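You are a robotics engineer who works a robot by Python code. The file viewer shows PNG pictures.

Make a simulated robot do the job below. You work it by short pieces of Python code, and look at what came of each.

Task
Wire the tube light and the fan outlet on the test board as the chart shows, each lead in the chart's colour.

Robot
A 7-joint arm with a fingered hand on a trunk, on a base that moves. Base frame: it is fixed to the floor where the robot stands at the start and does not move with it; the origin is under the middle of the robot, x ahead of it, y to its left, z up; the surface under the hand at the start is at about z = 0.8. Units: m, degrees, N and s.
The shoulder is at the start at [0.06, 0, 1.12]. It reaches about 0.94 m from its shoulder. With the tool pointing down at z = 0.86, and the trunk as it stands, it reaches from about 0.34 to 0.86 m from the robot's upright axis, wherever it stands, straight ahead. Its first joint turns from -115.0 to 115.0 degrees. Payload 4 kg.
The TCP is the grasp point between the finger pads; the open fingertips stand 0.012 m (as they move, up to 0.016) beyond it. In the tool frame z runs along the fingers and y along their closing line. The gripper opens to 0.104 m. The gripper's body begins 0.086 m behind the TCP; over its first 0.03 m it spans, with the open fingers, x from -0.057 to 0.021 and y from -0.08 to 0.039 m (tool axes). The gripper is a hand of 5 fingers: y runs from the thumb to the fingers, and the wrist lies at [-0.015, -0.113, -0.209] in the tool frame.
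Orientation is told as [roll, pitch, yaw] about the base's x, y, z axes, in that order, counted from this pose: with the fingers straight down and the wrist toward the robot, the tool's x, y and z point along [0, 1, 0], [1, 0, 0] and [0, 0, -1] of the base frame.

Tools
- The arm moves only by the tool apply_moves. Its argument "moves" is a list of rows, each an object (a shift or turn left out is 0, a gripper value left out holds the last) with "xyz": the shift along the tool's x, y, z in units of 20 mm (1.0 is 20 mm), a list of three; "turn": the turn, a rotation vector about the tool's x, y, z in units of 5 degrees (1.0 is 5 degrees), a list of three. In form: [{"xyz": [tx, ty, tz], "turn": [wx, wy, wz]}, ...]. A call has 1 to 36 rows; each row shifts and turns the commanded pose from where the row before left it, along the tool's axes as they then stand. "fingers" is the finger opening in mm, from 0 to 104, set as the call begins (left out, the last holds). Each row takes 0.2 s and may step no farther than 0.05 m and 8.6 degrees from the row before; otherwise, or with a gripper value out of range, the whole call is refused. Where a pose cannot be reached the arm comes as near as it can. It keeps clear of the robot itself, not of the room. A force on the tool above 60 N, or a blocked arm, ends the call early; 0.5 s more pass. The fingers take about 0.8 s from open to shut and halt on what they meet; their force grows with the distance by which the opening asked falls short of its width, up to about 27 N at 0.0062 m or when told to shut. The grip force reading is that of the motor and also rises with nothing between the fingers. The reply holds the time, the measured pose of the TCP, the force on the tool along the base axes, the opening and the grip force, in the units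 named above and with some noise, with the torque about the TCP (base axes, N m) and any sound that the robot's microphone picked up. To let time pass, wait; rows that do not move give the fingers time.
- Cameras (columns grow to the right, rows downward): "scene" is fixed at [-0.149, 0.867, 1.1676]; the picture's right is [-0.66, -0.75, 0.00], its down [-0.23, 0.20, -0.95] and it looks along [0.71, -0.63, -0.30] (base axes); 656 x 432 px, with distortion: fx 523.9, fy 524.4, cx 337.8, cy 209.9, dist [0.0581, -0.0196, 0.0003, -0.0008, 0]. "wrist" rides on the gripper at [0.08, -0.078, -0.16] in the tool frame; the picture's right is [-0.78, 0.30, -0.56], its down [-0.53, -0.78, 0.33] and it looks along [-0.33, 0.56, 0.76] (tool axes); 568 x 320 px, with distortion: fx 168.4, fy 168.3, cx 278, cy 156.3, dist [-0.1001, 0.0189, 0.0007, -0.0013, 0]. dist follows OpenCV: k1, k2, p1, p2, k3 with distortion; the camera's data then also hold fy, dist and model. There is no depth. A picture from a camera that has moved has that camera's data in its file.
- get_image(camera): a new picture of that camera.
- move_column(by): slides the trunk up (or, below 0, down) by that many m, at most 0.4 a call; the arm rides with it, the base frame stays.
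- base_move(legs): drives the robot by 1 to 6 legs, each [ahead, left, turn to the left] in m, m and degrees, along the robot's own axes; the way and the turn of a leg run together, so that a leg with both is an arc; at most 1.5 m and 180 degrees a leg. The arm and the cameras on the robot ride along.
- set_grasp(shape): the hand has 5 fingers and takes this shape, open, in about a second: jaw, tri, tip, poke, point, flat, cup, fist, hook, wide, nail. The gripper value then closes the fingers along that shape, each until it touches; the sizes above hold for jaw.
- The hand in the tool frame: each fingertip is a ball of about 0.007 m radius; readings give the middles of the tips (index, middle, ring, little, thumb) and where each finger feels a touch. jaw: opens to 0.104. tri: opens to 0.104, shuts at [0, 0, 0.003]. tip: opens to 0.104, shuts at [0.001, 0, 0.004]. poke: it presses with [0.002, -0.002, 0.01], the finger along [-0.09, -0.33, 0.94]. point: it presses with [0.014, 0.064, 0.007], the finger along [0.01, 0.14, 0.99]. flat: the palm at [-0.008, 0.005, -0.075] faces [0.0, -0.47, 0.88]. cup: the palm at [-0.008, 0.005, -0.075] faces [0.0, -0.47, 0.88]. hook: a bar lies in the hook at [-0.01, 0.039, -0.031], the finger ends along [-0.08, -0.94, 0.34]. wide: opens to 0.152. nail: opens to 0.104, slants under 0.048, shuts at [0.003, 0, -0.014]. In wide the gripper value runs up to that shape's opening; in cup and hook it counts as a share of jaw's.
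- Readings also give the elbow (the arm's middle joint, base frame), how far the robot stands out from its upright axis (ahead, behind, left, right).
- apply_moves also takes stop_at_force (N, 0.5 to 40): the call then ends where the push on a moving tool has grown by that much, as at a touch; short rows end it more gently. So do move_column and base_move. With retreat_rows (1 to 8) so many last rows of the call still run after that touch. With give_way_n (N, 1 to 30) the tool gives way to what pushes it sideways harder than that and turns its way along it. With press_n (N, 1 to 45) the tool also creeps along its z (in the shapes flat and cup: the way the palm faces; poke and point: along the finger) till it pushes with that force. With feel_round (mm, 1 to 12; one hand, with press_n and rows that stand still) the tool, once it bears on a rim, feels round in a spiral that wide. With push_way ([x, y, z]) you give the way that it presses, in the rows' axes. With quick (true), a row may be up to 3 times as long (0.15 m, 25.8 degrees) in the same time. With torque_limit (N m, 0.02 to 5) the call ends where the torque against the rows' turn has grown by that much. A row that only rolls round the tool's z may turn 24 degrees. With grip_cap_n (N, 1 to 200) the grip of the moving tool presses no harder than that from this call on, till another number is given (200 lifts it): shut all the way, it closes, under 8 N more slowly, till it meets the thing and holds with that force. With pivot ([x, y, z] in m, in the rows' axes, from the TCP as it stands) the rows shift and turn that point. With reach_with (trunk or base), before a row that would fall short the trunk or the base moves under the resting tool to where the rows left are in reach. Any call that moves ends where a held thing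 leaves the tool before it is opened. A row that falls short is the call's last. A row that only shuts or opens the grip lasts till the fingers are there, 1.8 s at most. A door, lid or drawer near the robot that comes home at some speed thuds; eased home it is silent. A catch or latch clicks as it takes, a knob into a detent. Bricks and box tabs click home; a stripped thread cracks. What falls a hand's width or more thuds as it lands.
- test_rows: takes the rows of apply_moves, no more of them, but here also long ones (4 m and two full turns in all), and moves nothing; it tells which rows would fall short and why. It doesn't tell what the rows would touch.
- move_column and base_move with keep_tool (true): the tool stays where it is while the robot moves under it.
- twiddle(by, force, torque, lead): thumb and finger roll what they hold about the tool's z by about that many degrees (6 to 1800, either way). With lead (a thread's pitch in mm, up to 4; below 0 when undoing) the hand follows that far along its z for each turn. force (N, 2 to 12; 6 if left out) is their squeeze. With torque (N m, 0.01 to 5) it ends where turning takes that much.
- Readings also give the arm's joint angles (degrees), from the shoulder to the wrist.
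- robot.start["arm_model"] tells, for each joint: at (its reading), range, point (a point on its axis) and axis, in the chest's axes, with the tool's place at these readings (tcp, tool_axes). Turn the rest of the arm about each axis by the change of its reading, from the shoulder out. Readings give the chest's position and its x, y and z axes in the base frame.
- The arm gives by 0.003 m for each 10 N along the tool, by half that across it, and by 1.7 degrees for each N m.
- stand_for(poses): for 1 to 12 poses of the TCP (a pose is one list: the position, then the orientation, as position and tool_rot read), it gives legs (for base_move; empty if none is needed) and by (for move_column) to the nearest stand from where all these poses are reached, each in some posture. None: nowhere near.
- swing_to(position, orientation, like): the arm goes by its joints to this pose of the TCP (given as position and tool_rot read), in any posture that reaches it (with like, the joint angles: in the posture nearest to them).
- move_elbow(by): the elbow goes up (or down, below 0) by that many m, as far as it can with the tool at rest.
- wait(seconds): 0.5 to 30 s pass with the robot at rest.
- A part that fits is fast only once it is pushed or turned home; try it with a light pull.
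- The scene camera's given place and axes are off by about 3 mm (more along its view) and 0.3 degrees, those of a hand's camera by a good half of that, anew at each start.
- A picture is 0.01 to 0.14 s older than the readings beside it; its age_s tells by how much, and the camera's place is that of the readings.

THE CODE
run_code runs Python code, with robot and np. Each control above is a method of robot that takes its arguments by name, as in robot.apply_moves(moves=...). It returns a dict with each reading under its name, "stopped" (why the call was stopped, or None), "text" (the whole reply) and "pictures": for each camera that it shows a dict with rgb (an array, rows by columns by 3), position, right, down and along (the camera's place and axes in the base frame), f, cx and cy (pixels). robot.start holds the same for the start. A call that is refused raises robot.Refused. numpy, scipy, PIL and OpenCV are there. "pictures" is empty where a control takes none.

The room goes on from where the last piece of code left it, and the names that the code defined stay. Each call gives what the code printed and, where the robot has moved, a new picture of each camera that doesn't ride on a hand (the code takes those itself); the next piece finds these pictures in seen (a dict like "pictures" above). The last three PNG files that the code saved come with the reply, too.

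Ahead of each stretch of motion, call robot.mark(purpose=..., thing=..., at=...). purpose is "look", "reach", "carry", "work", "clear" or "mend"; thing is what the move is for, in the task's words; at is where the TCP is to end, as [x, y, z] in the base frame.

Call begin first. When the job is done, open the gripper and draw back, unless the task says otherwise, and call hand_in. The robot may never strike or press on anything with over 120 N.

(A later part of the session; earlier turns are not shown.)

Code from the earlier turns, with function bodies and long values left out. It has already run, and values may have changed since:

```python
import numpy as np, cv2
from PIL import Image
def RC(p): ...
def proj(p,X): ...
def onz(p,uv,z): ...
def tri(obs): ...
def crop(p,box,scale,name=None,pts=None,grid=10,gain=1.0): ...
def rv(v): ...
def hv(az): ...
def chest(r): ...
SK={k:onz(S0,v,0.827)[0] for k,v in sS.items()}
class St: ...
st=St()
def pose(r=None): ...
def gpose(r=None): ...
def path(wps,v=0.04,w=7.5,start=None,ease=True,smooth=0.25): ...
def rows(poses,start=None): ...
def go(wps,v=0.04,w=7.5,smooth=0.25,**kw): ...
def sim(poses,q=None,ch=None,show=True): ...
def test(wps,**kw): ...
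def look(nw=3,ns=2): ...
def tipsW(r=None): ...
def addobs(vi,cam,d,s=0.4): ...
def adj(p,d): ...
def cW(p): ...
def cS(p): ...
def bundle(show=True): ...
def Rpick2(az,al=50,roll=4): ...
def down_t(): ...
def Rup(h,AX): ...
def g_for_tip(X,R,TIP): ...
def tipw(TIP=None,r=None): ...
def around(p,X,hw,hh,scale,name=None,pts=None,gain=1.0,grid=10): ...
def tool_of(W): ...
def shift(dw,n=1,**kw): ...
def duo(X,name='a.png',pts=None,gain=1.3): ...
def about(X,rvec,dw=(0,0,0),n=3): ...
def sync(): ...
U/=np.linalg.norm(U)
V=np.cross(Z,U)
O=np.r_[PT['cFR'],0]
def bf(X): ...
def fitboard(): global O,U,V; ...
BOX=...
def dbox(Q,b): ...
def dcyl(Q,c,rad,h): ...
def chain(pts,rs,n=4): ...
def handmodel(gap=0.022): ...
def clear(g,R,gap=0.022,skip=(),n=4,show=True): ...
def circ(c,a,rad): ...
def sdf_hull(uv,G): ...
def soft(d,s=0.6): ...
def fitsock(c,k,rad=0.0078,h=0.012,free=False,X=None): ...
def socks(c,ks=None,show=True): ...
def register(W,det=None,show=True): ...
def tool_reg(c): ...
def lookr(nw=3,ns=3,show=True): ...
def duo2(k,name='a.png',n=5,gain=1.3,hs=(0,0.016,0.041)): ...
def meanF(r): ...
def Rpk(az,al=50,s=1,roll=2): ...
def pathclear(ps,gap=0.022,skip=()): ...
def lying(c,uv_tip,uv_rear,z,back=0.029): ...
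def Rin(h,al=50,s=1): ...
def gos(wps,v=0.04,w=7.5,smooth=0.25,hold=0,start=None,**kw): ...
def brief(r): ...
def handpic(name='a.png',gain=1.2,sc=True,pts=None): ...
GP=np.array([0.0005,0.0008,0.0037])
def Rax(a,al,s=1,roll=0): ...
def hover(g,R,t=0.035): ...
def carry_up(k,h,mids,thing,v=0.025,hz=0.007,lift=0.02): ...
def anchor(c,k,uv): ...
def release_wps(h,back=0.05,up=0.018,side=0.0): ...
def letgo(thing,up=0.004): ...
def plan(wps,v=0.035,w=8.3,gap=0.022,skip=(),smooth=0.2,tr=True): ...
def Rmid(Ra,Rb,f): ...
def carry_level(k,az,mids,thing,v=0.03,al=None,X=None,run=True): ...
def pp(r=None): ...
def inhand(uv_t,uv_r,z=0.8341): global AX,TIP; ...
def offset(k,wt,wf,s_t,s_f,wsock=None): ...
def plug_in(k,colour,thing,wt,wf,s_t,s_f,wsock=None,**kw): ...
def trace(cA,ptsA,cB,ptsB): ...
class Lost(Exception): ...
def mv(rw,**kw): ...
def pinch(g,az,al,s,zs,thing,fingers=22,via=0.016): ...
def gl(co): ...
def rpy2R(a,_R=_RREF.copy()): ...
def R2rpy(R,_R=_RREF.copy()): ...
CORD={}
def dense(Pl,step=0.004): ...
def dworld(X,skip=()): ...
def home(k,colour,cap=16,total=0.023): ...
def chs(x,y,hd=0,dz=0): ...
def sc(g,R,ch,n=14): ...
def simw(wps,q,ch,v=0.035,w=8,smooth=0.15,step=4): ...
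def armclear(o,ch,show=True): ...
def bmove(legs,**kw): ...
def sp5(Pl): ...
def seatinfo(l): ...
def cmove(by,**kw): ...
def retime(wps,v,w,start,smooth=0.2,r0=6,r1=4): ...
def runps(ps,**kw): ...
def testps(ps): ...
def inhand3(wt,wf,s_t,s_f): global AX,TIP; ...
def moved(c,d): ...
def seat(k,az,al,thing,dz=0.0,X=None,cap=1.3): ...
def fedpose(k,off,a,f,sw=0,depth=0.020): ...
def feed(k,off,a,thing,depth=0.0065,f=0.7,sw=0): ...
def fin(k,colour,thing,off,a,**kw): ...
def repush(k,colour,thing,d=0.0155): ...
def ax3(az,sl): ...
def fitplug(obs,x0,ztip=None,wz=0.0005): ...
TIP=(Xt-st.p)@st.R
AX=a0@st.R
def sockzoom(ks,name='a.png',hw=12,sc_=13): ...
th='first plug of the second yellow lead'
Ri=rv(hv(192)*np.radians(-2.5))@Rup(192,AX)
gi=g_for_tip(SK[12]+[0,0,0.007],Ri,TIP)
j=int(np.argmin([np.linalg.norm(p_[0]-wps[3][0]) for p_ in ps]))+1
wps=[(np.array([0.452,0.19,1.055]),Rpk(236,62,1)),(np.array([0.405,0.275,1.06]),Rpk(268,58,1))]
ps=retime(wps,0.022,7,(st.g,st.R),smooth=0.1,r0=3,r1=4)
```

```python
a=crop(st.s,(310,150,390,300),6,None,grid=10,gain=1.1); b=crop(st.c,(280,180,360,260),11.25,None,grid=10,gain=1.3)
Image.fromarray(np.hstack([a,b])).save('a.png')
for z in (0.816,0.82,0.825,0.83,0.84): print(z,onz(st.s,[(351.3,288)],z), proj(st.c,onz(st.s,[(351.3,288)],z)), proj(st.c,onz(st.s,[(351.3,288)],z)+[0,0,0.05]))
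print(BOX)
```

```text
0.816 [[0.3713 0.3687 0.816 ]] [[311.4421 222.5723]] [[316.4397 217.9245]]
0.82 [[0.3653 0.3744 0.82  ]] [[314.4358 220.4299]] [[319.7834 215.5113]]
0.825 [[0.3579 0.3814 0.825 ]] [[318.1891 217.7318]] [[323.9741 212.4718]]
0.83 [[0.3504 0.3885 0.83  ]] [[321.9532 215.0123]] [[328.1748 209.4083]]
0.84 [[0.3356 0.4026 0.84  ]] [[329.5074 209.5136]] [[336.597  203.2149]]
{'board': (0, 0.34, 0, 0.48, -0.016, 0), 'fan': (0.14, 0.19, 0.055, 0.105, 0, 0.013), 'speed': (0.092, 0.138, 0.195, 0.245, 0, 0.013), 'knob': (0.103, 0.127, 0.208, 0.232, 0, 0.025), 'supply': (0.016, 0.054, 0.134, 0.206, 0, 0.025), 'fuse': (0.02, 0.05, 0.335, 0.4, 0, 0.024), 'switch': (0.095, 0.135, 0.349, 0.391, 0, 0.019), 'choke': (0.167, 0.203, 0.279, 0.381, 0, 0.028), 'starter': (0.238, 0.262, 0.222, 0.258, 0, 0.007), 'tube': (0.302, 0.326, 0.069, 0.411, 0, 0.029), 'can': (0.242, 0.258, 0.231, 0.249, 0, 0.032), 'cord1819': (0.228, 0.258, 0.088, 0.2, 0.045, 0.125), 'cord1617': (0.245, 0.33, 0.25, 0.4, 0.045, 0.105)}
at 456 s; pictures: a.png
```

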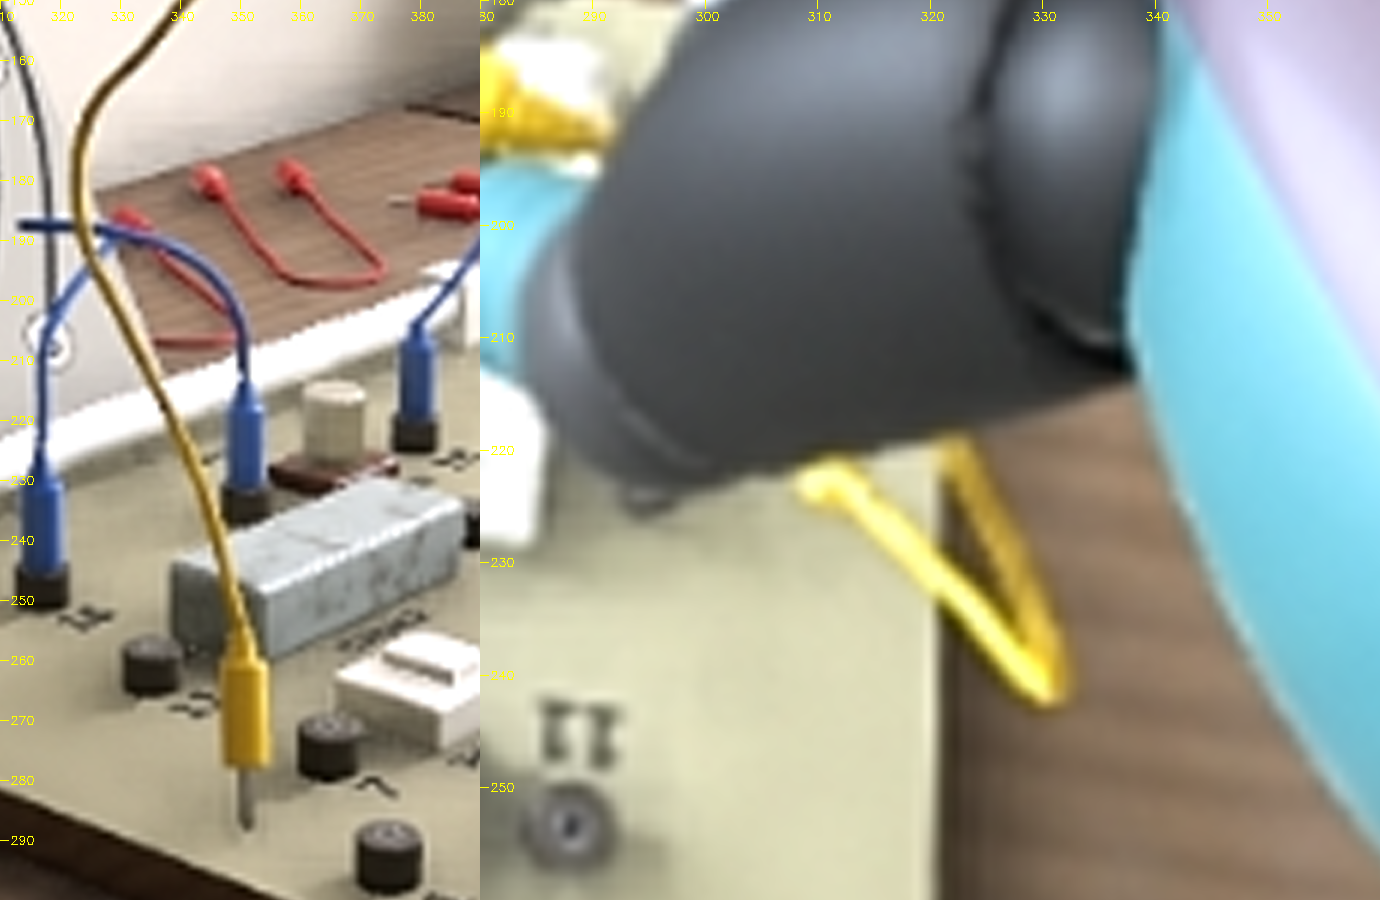

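```python
print(tri([(st.c,(309.5,222.5)),(st.s,(350.4,259))]))
print(tri([(st.c,(330.5,241.5)),(st.s,(323,182))]))
th='first plug of the second yellow lead'
for h in (195,205,215,225):
    Ri=Rup(h,AX); gi=g_for_tip(SK[8]+[0,0,0.007],Ri,TIP)
    print(h,gi); clear(gi-[0,0,0.026],Ri,0.012,skip=('s8',)); clear(gi-[0,0,0.022],Ri,0.022,skip=('s8',))
    ps=path([(gi+[0,0,0.05],Rmid(st.R,Ri,0.8)),(gi,Ri)],v=0.025,w=8,start=(st.g,st.R),smooth=0.15); o=sim(ps); armclear(o,chest(st.r)); testps(ps)
```

```text
(array([0.3834, 0.358 , 0.8564]), [array([0.34, 0.49]), array([ 0.83, -0.03])])
(array([0.4307, 0.3733, 0.9703]), [array([-0.13, -0.16]), array([-0.19, -0.02])])
195 [0.3942 0.2404 0.8674]
[(6.4, 'tips', 'switch'), (7.2, 'index', 'switch'), (23.5, 'index', 'fuse'), (24.6, 'thumb', 's9')]
[(5.8, 'tips', 'switch'), (10.5, 'index', 'switch'), (24.7, 'thumb', 's9'), (25.3, 'tips', 's9')]
sim n 15 end [ 28.  85. -26.  99. -89. -87. -67.   0.] min [ -49.   70.  -72.   98. -139.  -87.  -67.    0.] max [ 28.  85. -26. 108. -89. -77. -22.   0.]
arm clearance [(113, 'k5', 14), (123, 'p5', 14), (124, 'k5', 13)] elbow end [0.37  0.203 1.322]
every row is in reach
205 [0.3943 0.2404 0.8674]
[(6.8, 'tips', 'switch'), (8.2, 'index', 'switch'), (21.9, 'index', 'fuse'), (22.8, 'thumb', 's9')]
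[(6.1, 'tips', 'switch'), (10.7, 'index', 'switch'), (23.2, 'thumb', 's9'), (25.5, 'index', 'fuse')]
sim n 14 end [ 27.  86. -27.  94. -98. -89. -66.   0.] min [ -48.   71.  -72.   94. -139.  -89.  -66.    0.] max [ 27.  86. -27. 105. -97. -79. -23.   0.]
arm clearance [(92, 'k5', 13), (108, 'k5', 12), (108, 'p5', 13)] elbow end [0.372 0.208 1.319]
every row is in reach
215 [0.3943 0.2404 0.8674]
[(7.4, 'tips', 'switch'), (10.0, 'index', 'switch'), (21.3, 'index', 'fuse'), (21.9, 'thumb', 's9')]
[(6.7, 'tips', 'switch'), (11.6, 'index', 'switch'), (22.8, 'thumb', 's9'), (23.6, 'index', 'fuse')]
sim n 14 end [  26.   87.  -28.   88. -105.  -90.  -65.    0.] min [ -49.   72.  -72.   88. -139.  -90.  -65.    0.] max [  26.   87.  -28.  103. -105.  -81.  -23.    0.]
arm clearance [(78, 'k5', 13), (89, 'y1013', 13), (98, 'k5', 12)] elbow end [0.376 0.214 1.315]
every row is in reach
225 [0.3943 0.2404 0.8674]
[(8.3, 'tips', 'switch'), (8.9, 'cam', 'p5'), (12.0, 'cam', 'k5'), (12.4, 'index', 'switch')]
[(7.7, 'tips', 'switch'), (10.9, 'cam', 'p5'), (12.7, 'cam', 'k5'), (13.7, 'index', 'switch')]
sim n 13 end [  24.   87.  -28.   82. -112.  -92.  -65.    0.] min [ -48.   73.  -72.   82. -139.  -92.  -65.    0.] max [  24.   87.  -28.  101. -111.  -82.  -23.    0.]
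arm clearance [(73, 'k5', 12), (75, 'y1013', 12), (96, 'y1013', 11)] elbow end [0.38  0.221 1.309]
every row is in reach
at 456 s; pictures: scene
```

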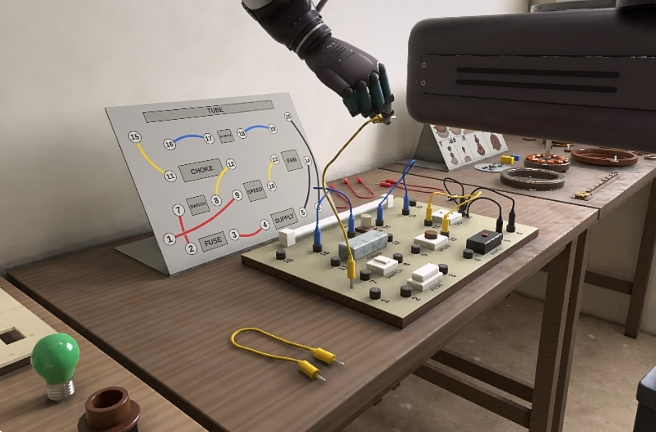

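```python
Ri=Rup(208,AX); gi=g_for_tip(SK[8]+[0,0,0.007],Ri,TIP)
robot.mark(purpose='carry',thing=th+' to socket 8',at=[float(x) for x in gi])
wps=[(np.array([0.41,0.285,1.0]),Rpk(245,55)),(np.array([0.405,0.275,0.945]),Rmid(Rpk(220,55),Ri,0.25))]
ps=retime(wps,0.02,6,(st.g,st.R),smooth=0.15,r0=3,r1=2); o=sim(ps); pathclear(ps,0.012)
if testps(ps):
    runps(ps); lookr(3,3)
    a=crop(st.s,(290,130,450,310),5,None,grid=10,gain=1.1); b=crop(st.c,(200,100,440,320),900/220,None,grid=20,gain=1.3)
    Image.fromarray(np.hstack([a,b[:900]])).save('a.png')
```

```text
sim n 13 end [ -20.   80.  -55.   90. -118.  -89.    1.    0.] min [ -50.   80.  -74.   85. -140.  -96.  -22.    0.] max [ -20.   89.  -55.   97. -118.  -87.    2.    0.]
path clearance [(88.1, 'curl', 'cord1617', 12), (88.9, 'curl', 'cord1617', 11), (91.6, 'curl', 'cord1617', 10)]
every row is in reach
t 458.6 G [0.4047 0.2735 0.9472] F [ 0.5 -0.3  0. ] grip 8.1 d 21.9 touch IT q [-23, 84, -60, 90, -114, -93, -2]   
reg n 4 rot [-0.03  0.02 -0.03] mm [ 0.2  0.3 -0.1] med res 0.08
view 129 G(reg) [0.4038 0.2739 0.9465] [ 13.4   3.  126.7] reading-reg [ 0.8 -0.4  0.7]
at 459 s; pictures: scene, a.png
```

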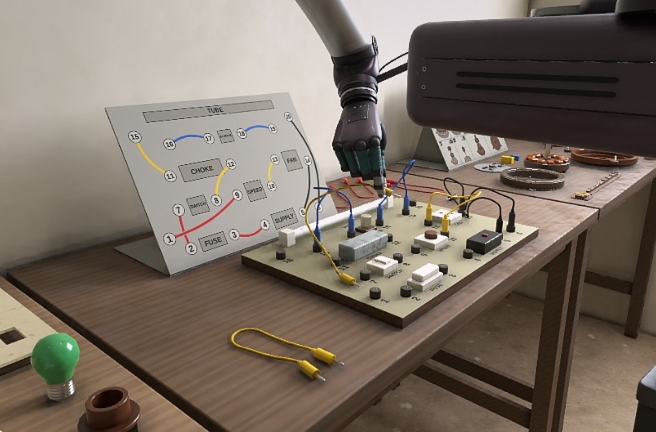

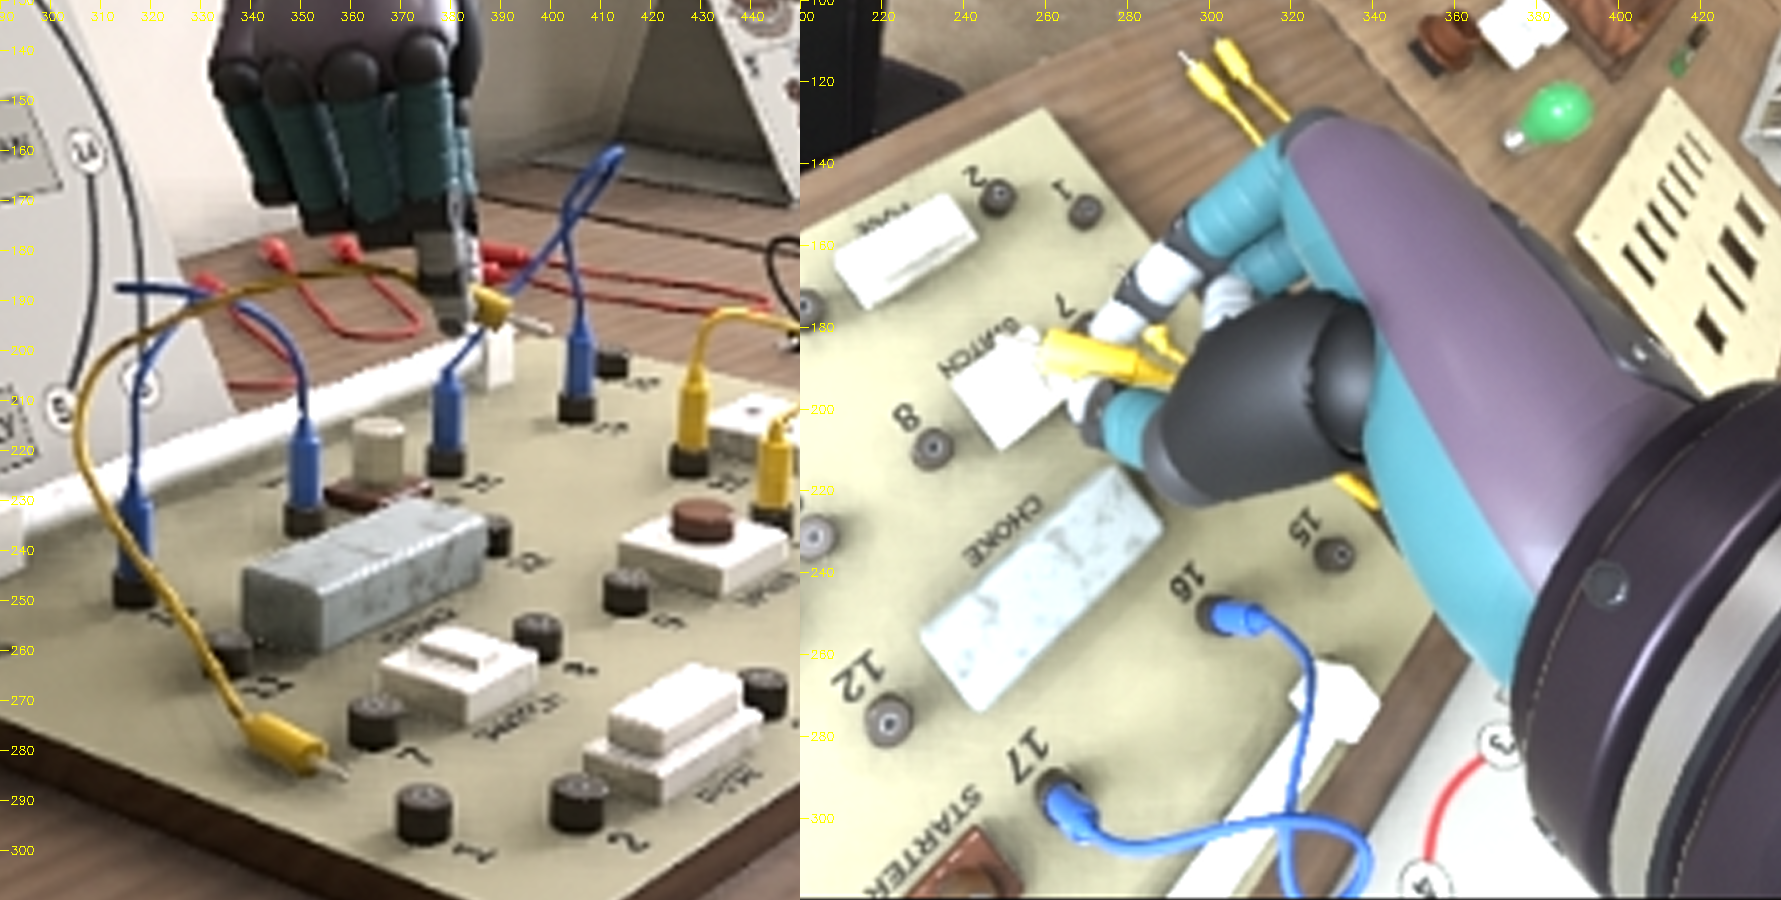

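```python
wps=[(np.array([0.398,0.255,0.905]),Rmid(st.R,Ri,0.65)),(gi+[0,0,0.012],Ri),(gi,Ri)]
ps=retime(wps,0.018,7,(st.g,st.R),smooth=0.12,r0=2,r1=3); o=sim(ps); pathclear(ps,0.012,skip=('s8',))
if testps(ps):
    runps(ps); duo2(8,hs=(0,0.007,0.023,0.048))
```

```text
sim n 13 end [  28.   85.  -26.   93. -101.  -88.  -65.    0.] min [ -22.   77.  -59.   91. -113.  -91.  -65.    0.] max [ 28.  85. -26. 101. -98. -85.  -3.   0.]
path clearance [(27.9, 'tips', 'switch', 12), (30.1, 'tips', 'switch', 11), (36.9, 'tips', 'switch', 10)]
every row is in reach
t 462.1 G [0.3963 0.2413 0.8674] F [-0.4  0.5 -0.3] grip 8.0 d 21.9 touch IT q [18, 91, -37, 92, -90, -99, -67]   
reg n 2 rot [ 0.02 -0.06  0.02] mm [-0.8 -0.5 -0.6] med res 0.15
view 130 G(reg) [0.3954 0.2413 0.8651] [-51.8  -1.6 117.9] reading-reg [0.9 0.  2.3]
at 462 s; pictures: scene, a.png
```

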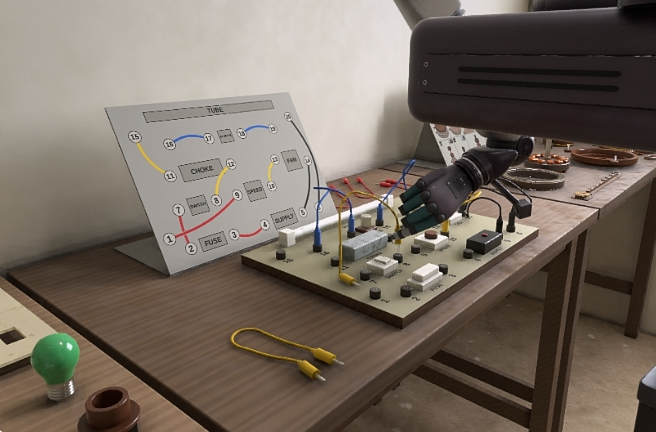

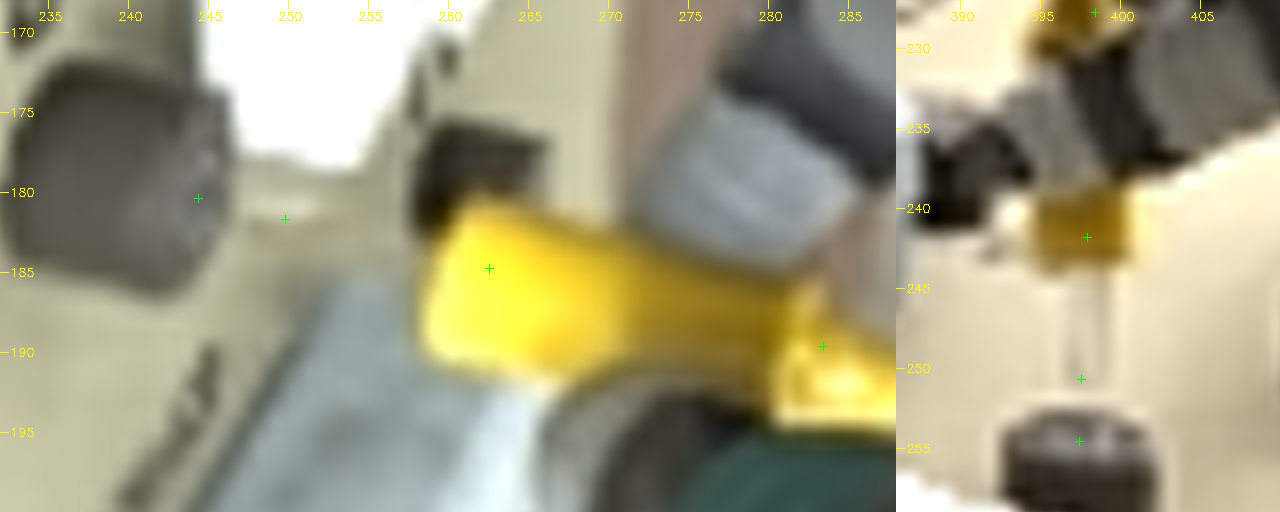

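```python
def pinzoom(k,name='a.png'):
    def stretch(a):
        a=a.astype(float); lo=np.percentile(a,2); hi=np.percentile(a,98); return np.clip((a-lo)/(hi-lo)*255,0,255).astype(np.uint8)
    X=SK[k]; L=[X+[0,0,h] for h in (0,0.007,0.023)]
    a=around(st.c,X+[0,0,0.011],18,12,28,pts=L,gain=1.0,grid=2); b=around(st.s,X+[0,0,0.011],9,12,28,pts=L,gain=1.0,grid=2)
    Image.fromarray(np.hstack([a,b])).save(name)
pinzoom(8)
print(proj(st.c,st.p+st.R@TIP),proj(st.c,st.p+st.R@(TIP-AX*0.016)))
```

```text
[[248.2474 181.8111]] [[260.9041 184.7586]]
at 462 s; pictures: a.png
```

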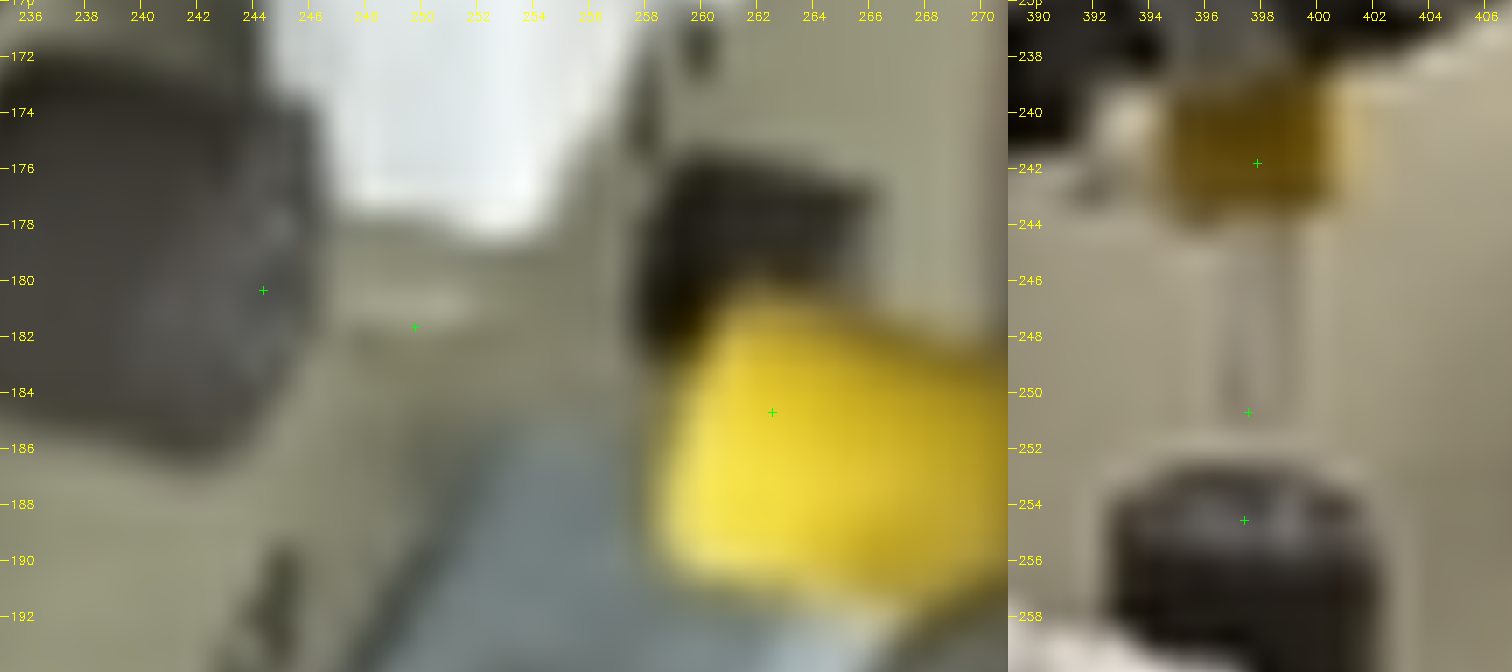

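```python
off,a=offset(8,(247.6,181.6),(260.3,185.2),(397.9,252.0),(397.8,243.2),wsock=(244.4,180.0))
```

```text
tip mm [ 0.2 -1.1  4.5] [array([-0.12, -0.1 ]), array([-0.04, -0.1 ])] lean [3.  0.6] len 15.8
at 462 s; pictures: none, as the robot has not moved
```

```python
clear(*fedpose(8,off,a,0.7),gap=0.012,skip=('s8',))
fin(8,'yellow',th,off,a,f=0.7)
```

```text
[(4.9, 'tips', 'switch'), (6.4, 'index', 'switch'), (18.4, 'index', 'fuse'), (23.0, 'thumb', 's9')]
t 464.0 G [0.3947 0.2435 0.8574] F [0.2 0.7 2.9] grip 8.0 d 21.5 touch IT q [19, 93, -36, 91, -89, -99, -69]   
t 464.6 G [0.3944 0.2439 0.8575] F [0.  0.7 2.7] grip 16.5 d 20.5 touch IT q [19, 93, -36, 91, -89, -99, -69]   
t 466.6 G [0.3935 0.2407 0.8447] F [-0.2 -0.9 10.4] grip 15.5 d 18.6 touch IT q [20, 95, -35, 89, -89, -98, -69] heard: snap  
register: few sockets [3]
reg n 1 rot [ 0.04 -0.01  0.  ] mm [-0.2 -0.7 -0.1] med res 0.13
view 131 G(reg) [0.3935 0.2405 0.8415] [-53.9  -1.3 117.9] reading-reg [0.  0.2 3.3]
{19: 'blue', 18: 'blue', 13: 'yellow', 10: 'yellow', 14: 'black', 5: 'black', 6: 'black', 16: 'blue', 17: 'blue', 8: 'yellow'}
at 467 s; pictures: scene, a.png
```

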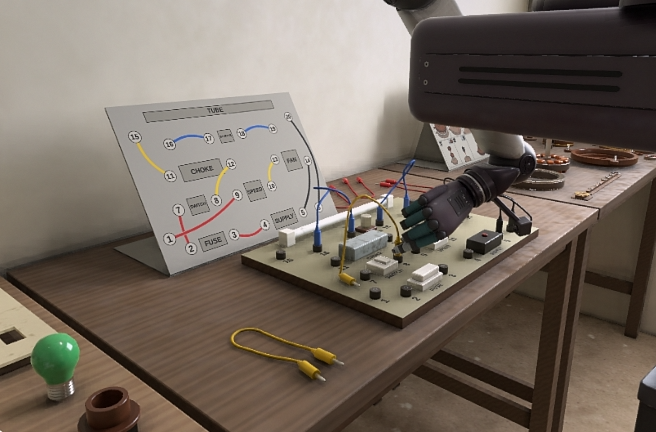

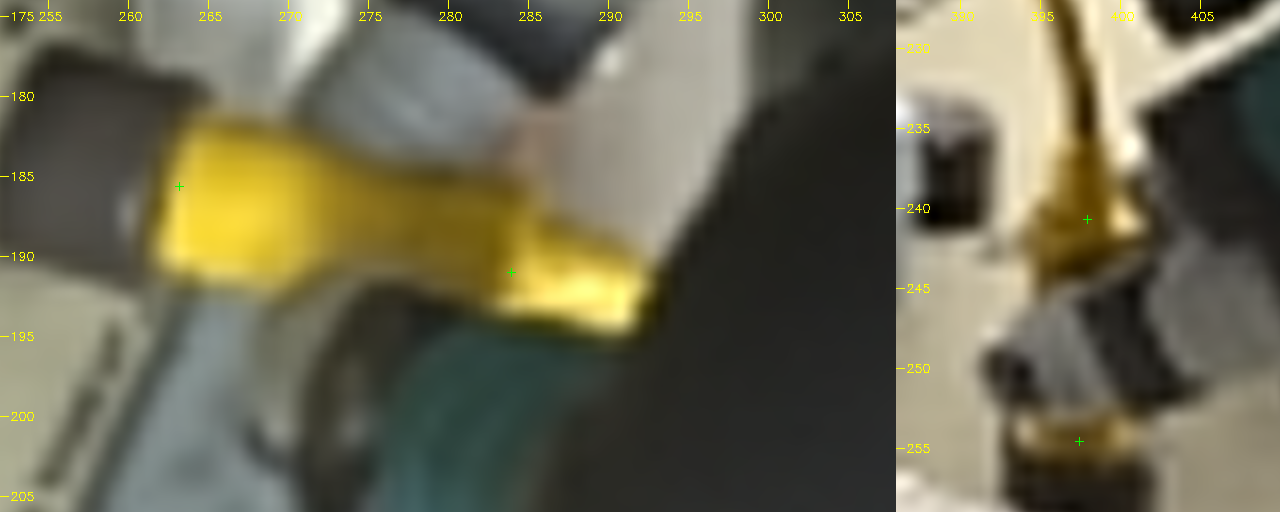

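```python
a=crop(st.s,(320,180,420,300),7.5,None,grid=10,gain=1.1); b=crop(st.c,(220,100,420,280),5,None,grid=20,gain=1.2)
Image.fromarray(np.hstack([a,b[:900]])).save('a.png')
v=st.views[130]; a=crop(cS(v['S']),(320,180,420,300),7.5,None,grid=10,gain=1.1); b=crop(v['c'],(220,100,420,280),5,None,grid=20,gain=1.2)
Image.fromarray(np.hstack([a,b[:900]])).save('b.png')
print(onz(st.s,[(358.5,284.5),(340,275)],0.8225))
```

```text
[[0.3631 0.3617 0.8225]
 [0.4068 0.3598 0.8225]]
at 467 s; pictures: a.png, b.png
```

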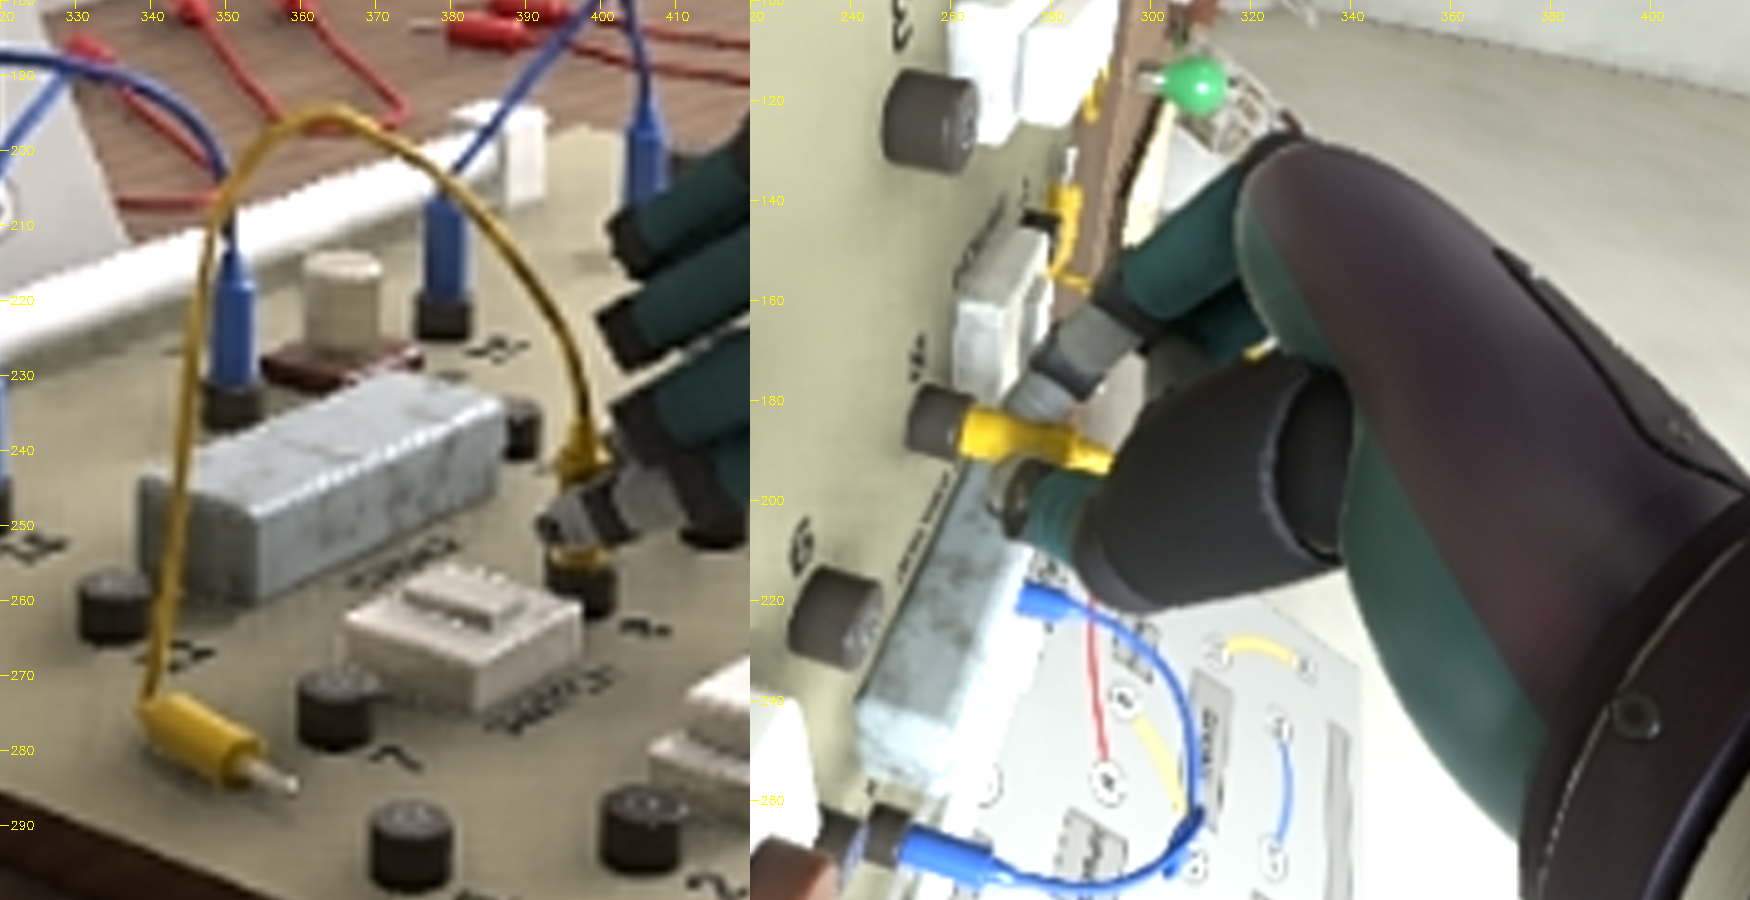

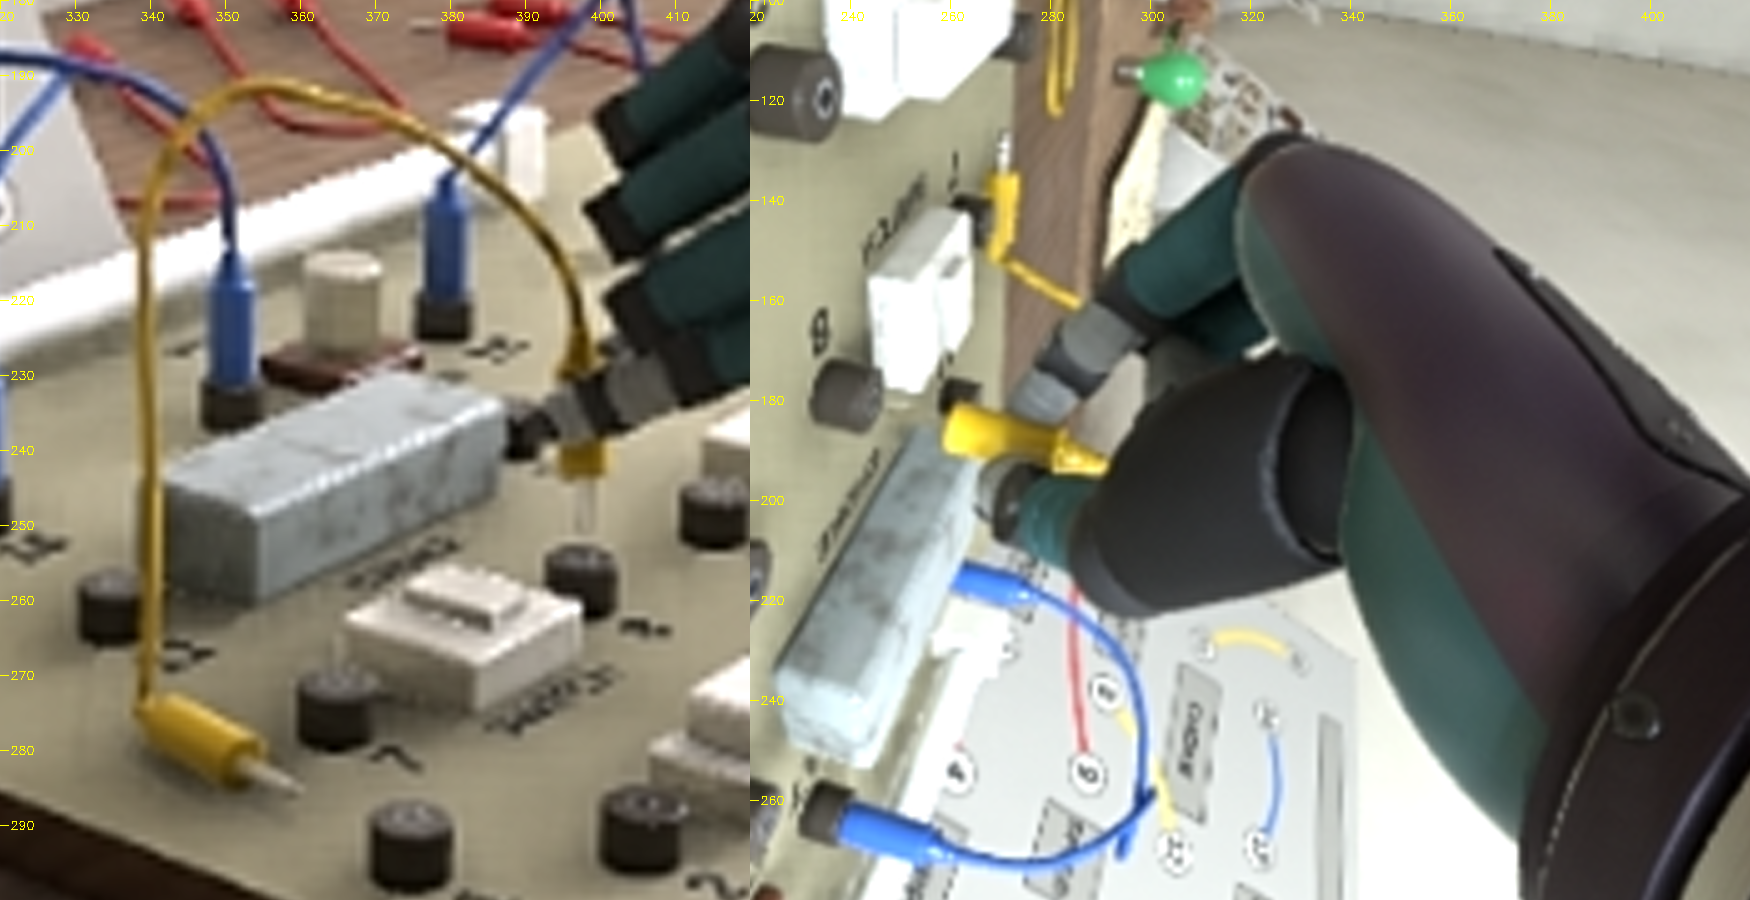

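```python
def poly(P,n=8): P=np.array(P,float); return np.concatenate([np.linspace(a,b,n) for a,b in zip(P[:-1],P[1:])])
CORD['y8']=poly([(0.410,0.360,0.824),(0.425,0.35,0.86),(0.435,0.335,0.90),(0.432,0.315,0.92),(0.415,0.275,0.905),(0.397,0.245,0.875),(0.394,0.24,0.863)])
print(np.round(proj(st.s,CORD['y8'][::8])))
th2='second plug of the second yellow lead'
g=np.array([0.394,0.361,0.8245]); Rh=Rpk(181,114); gh=hover(g,Rh,0.035); print(gh)
clear(g,Rh,0.022)
g0=st.g+[0,0,0.004]
wps=[(g0+hv(208)*0.022+[0,0,0.017],st.R),(np.array([0.362,0.25,0.885]),Rmid(st.R,Rh,0.25)),(np.array([0.365,0.32,0.885]),Rmid(st.R,Rh,0.8)),(gh,Rh)]
ps=path(wps,v=0.025,w=8,start=(g0,st.R),smooth=0.12); sim(ps); pathclear(ps[2:],0.022)
```

```text
[[339. 274.]
 [337. 248.]
 [340. 220.]
 [350. 206.]
 [375. 213.]
 [395. 229.]]
[0.3692 0.3498 0.8465]
[(1.2, 'tips', 's7'), (5.8, 'thumb', 's7'), (11.1, 'index', 'board'), (13.7, 'tips', 'y8')]
sim n 8 end [  2.  78. -22. 118. -67. -66. -45.   0.] min [  2.  76. -33.  90. -95. -96. -70.   0.] max [ 23.  92. -22. 119. -67. -66. -45.   0.]
path clearance [(12.6, 'tips', 's7', 5), (18.5, 'tips', 'p8', 0), (21.9, 'tips', 'switch', 4)]
at 467 s; pictures: none, as the robot has not moved
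```

```python
letgo(th); st.g=g0
gh=hover(g,Rh,0.04)+[0,0,0.003]
robot.mark(purpose='reach',thing=th2,at=[float(x) for x in g])
wps[-1]=(gh,Rh)
ps=retime(wps,0.025,8,(st.g,st.R),smooth=0.1,r0=2,r1=2); pathclear(ps[2:],0.022)
runps(ps); lookr(4,3)
a=around(st.c,g,45,32,10,gain=1.2); b=around(st.s,g,32,32,10,gain=1.2); Image.fromarray(np.hstack([a,b])).save('a.png')
```

```text
t 467.4 G [0.3948 0.2423 0.8443] F [ 0.9 -0.2 -1.1] grip 0.1 d 34.7  q [20, 94, -35, 89, -89, -98, -69]   
path clearance [(14.9, 'tips', 'p8', 0), (19.5, 'tips', 's7', 6), (20.2, 'tips', 'p8', 1)]
t 470.5 G [0.367  0.3491 0.8515] F [ 1.3  1.2 -0.3] grip 0.0 d 38.5  q [-1, 77, -25, 120, -67, -70, -43]   
register: few sockets [1]
reg n 1 rot [ 0.07 -0.01  0.01] mm [-0.1 -1.6 -0. ] med res 0.14
view 132 G(reg) [0.3668 0.3502 0.8507] [-24.    2.1  91.2] reading-reg [ 0.2 -1.1  0.8]
at 470 s; pictures: scene, a.png
```

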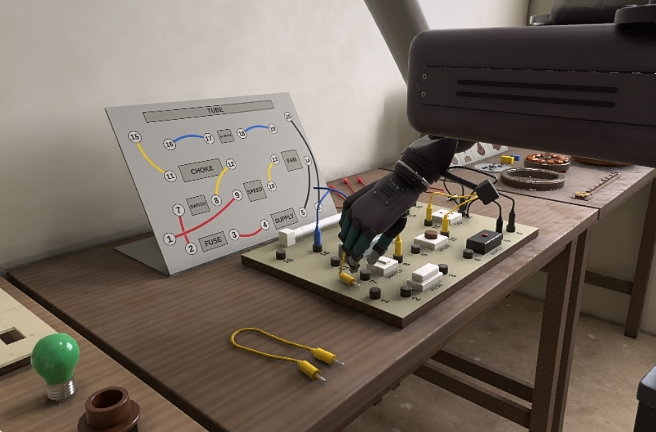

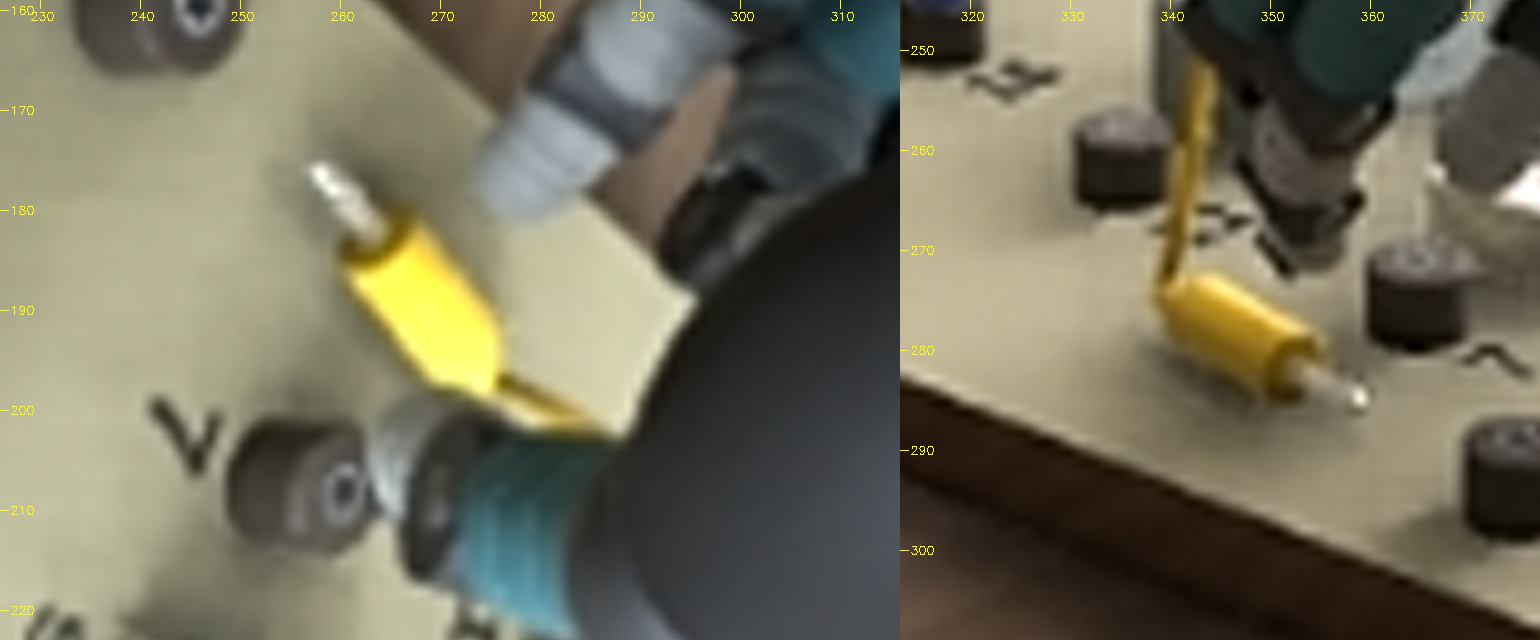

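```python
tipX,aX=fitplug([(st.c,(257.9,175.9),0),(st.c,(263.9,182.7),0.016),(st.c,(272.3,194.0),0.041),(st.s,(358.8,284.8),0),(st.s,(352.6,281.9),0.016),(st.s,(339.3,274.5),0.051)],[0.363,0.362,0.8225,180,0])
g,az=lying(st.c,(257.9,175.9),(272.3,194.0),0.8222,back=0.0305)
print(tipX-aX*0.0305)
for op in (0.018,0.02,0.022): clear(np.r_[g[:2],0.8245]+Rpk(az,114)[:,1]*0.001,Rpk(az,114),op)
```

```text
tip [0.3602 0.3632 0.8233] az 174.6 slope -1.9 sd [0.3 0.3 0.3 0.6 0.6] res [ 0.  -0.6 -0.1  0.4 -0.2  0.1  0.3  0.1 -0.1 -0.4 -0.5 -0.1]
az 174.7 len 39.6 pinch [0.3913 0.3605 0.8222]
[0.3906 0.3604 0.8223]
[(0.7, 'tips', 's7'), (5.7, 'thumb', 's7'), (11.1, 'index', 'board'), (14.0, 'tips', 'y8')]
[(-0.2, 'tips', 's7'), (5.7, 'thumb', 's7'), (11.1, 'index', 'board'), (14.6, 'tips', 'y8')]
[(-1.1, 'tips', 's7'), (5.7, 'thumb', 's7'), (11.0, 'index', 'board'), (15.3, 'tips', 'y8')]
at 470 s; pictures: none, as the robot has not moved
```

```python
g=np.array([0.3908,0.3605,0.8222]); az=174.6
r=pinch(g,az,114,1,0.816,th2,fingers=17,via=0.014)
lookr(3,3); handpic()
for k,a_ in ((1,175),(1,185),(7,185)):
    print(k,a_); clear(SK[k]+[0,0,0.0056],Rpk(a_,52),0.012,skip=('s%d'%k,'y8'));clear(SK[k]+[0,0,0.0075],Rpk(a_,114),0.012,skip=('s%d'%k,'y8'))
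for h in range(0,360,15):
    R_=Rup(h,AX); print(h,clear(SK[12]+[0,0,0.0145],R_,0.012,skip=('s12','y8'),show=False)[:2])
```

```text
t 471.7 G [0.3888 0.3608 0.8277] F [-0.6  0.9  4.8] grip 0.0 d 29.0 touch IT q [-2, 79, -21, 116, -59, -67, -40]   
t 472.9 G [0.3899 0.3616 0.8283] F [-0.6  1.7  6.3] grip 4.7 d 21.8 touch IT q [-2, 79, -21, 117, -59, -67, -40]   
reg n 3 rot [ 0.04 -0.02  0.  ] mm [-0.4 -1.5 -0.3] med res 0.09
view 133 G(reg) [0.3892 0.3625 0.8263] [-23.8   1.9  84.6] reading-reg [ 0.7 -0.9  2. ]
1 175
[(19.9, 'tips', 's2'), (20.4, 'index', 'board'), (20.5, 'curl', 'board'), (22.9, 'curl', 's7')]
[(20.2, 'tips', 's2'), (20.7, 'thumb', 's2'), (22.4, 'index', 'board'), (27.7, 'thumb', 'fuse')]
1 185
[(20.4, 'index', 'board'), (20.6, 'curl', 'board'), (21.7, 'tips', 's2'), (24.0, 'thumb', 'board')]
[(21.8, 'tips', 's2'), (21.9, 'thumb', 's2'), (22.4, 'index', 'board'), (26.6, 'thumb', 'fuse')]
7 185
[(-0.7, 'wrist', 'cord1617'), (2.2, 'tips', 'switch'), (5.0, 'thumb', 'switch'), (8.5, 'palm', 'cord1617')]
[(2.4, 'tips', 'switch'), (9.8, 'thumb', 'switch'), (22.4, 'index', 'board'), (28.8, 'thumb', 'board')]
0 [(-36.6, 'thumb', 'cord1617'), (-31.3, 'palm', 'cord1617')]
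15 [(-36.6, 'thumb', 'cord1617'), (-33.9, 'palm', 'cord1617')]
30 [(-33.3, 'palm', 'cord1617'), (-25.0, 'thumb', 'cord1617')]
45 [(-26.3, 'palm', 'cord1617'), (-24.4, 'index', 'cord1617')]
60 [(-16.3, 'index', 'cord1617'), (-15.4, 'palm', 'cord1617')]
75 [(-3.8, 'index', 'cord1617'), (-2.5, 'curl', 'cord1617')]
90 [(3.5, 'thumb', 'choke'), (8.7, 'index', 'choke')]
105 [(3.5, 'index', 'choke'), (9.1, 'thumb', 'choke')]
120 [(0.9, 'index', 'choke'), (12.3, 'tips', 'choke')]
135 [(-0.9, 'index', 'choke'), (9.5, 'tips', 'choke')]
150 [(-1.4, 'index', 'choke'), (7.1, 'tips', 'choke')]
165 [(-1.4, 'index', 'choke'), (5.4, 'tips', 'choke')]
180 [(-1.2, 'index', 'choke'), (4.5, 'tips', 'choke')]
195 [(0.1, 'index', 'choke'), (4.4, 'tips', 'choke')]
210 [(-14.8, 'cam', 'k5'), (-5.0, 'cam', 'p5')]
225 [(-14.5, 'cam', 'y1013'), (-2.6, 'cam', 'k5')]
240 [(-1.7, 'cam', 'y1013'), (1.3, 'cam', 'k14')]
255 [(-21.2, 'wrist', 'cord1819'), (-3.2, 'cam', 'k14')]
270 [(-38.3, 'wrist', 'cord1819'), (-11.8, 'cam', 'cord1819')]
285 [(-37.2, 'wrist', 'cord1819'), (-27.9, 'palm', 'cord1819')]
300 [(-30.0, 'thumb', 'cord1819'), (-28.3, 'palm', 'cord1819')]
315 [(-25.5, 'palm', 'cord1819'), (-12.6, 'thumb', 'cord1819')]
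330 [(-20.4, 'palm', 'cord1819'), (-16.4, 'wrist', 'cord1617')]
345 [(-23.5, 'palm', 'cord1617'), (-21.2, 'thumb', 'cord1617')]
at 473 s; pictures: scene, a.png
```

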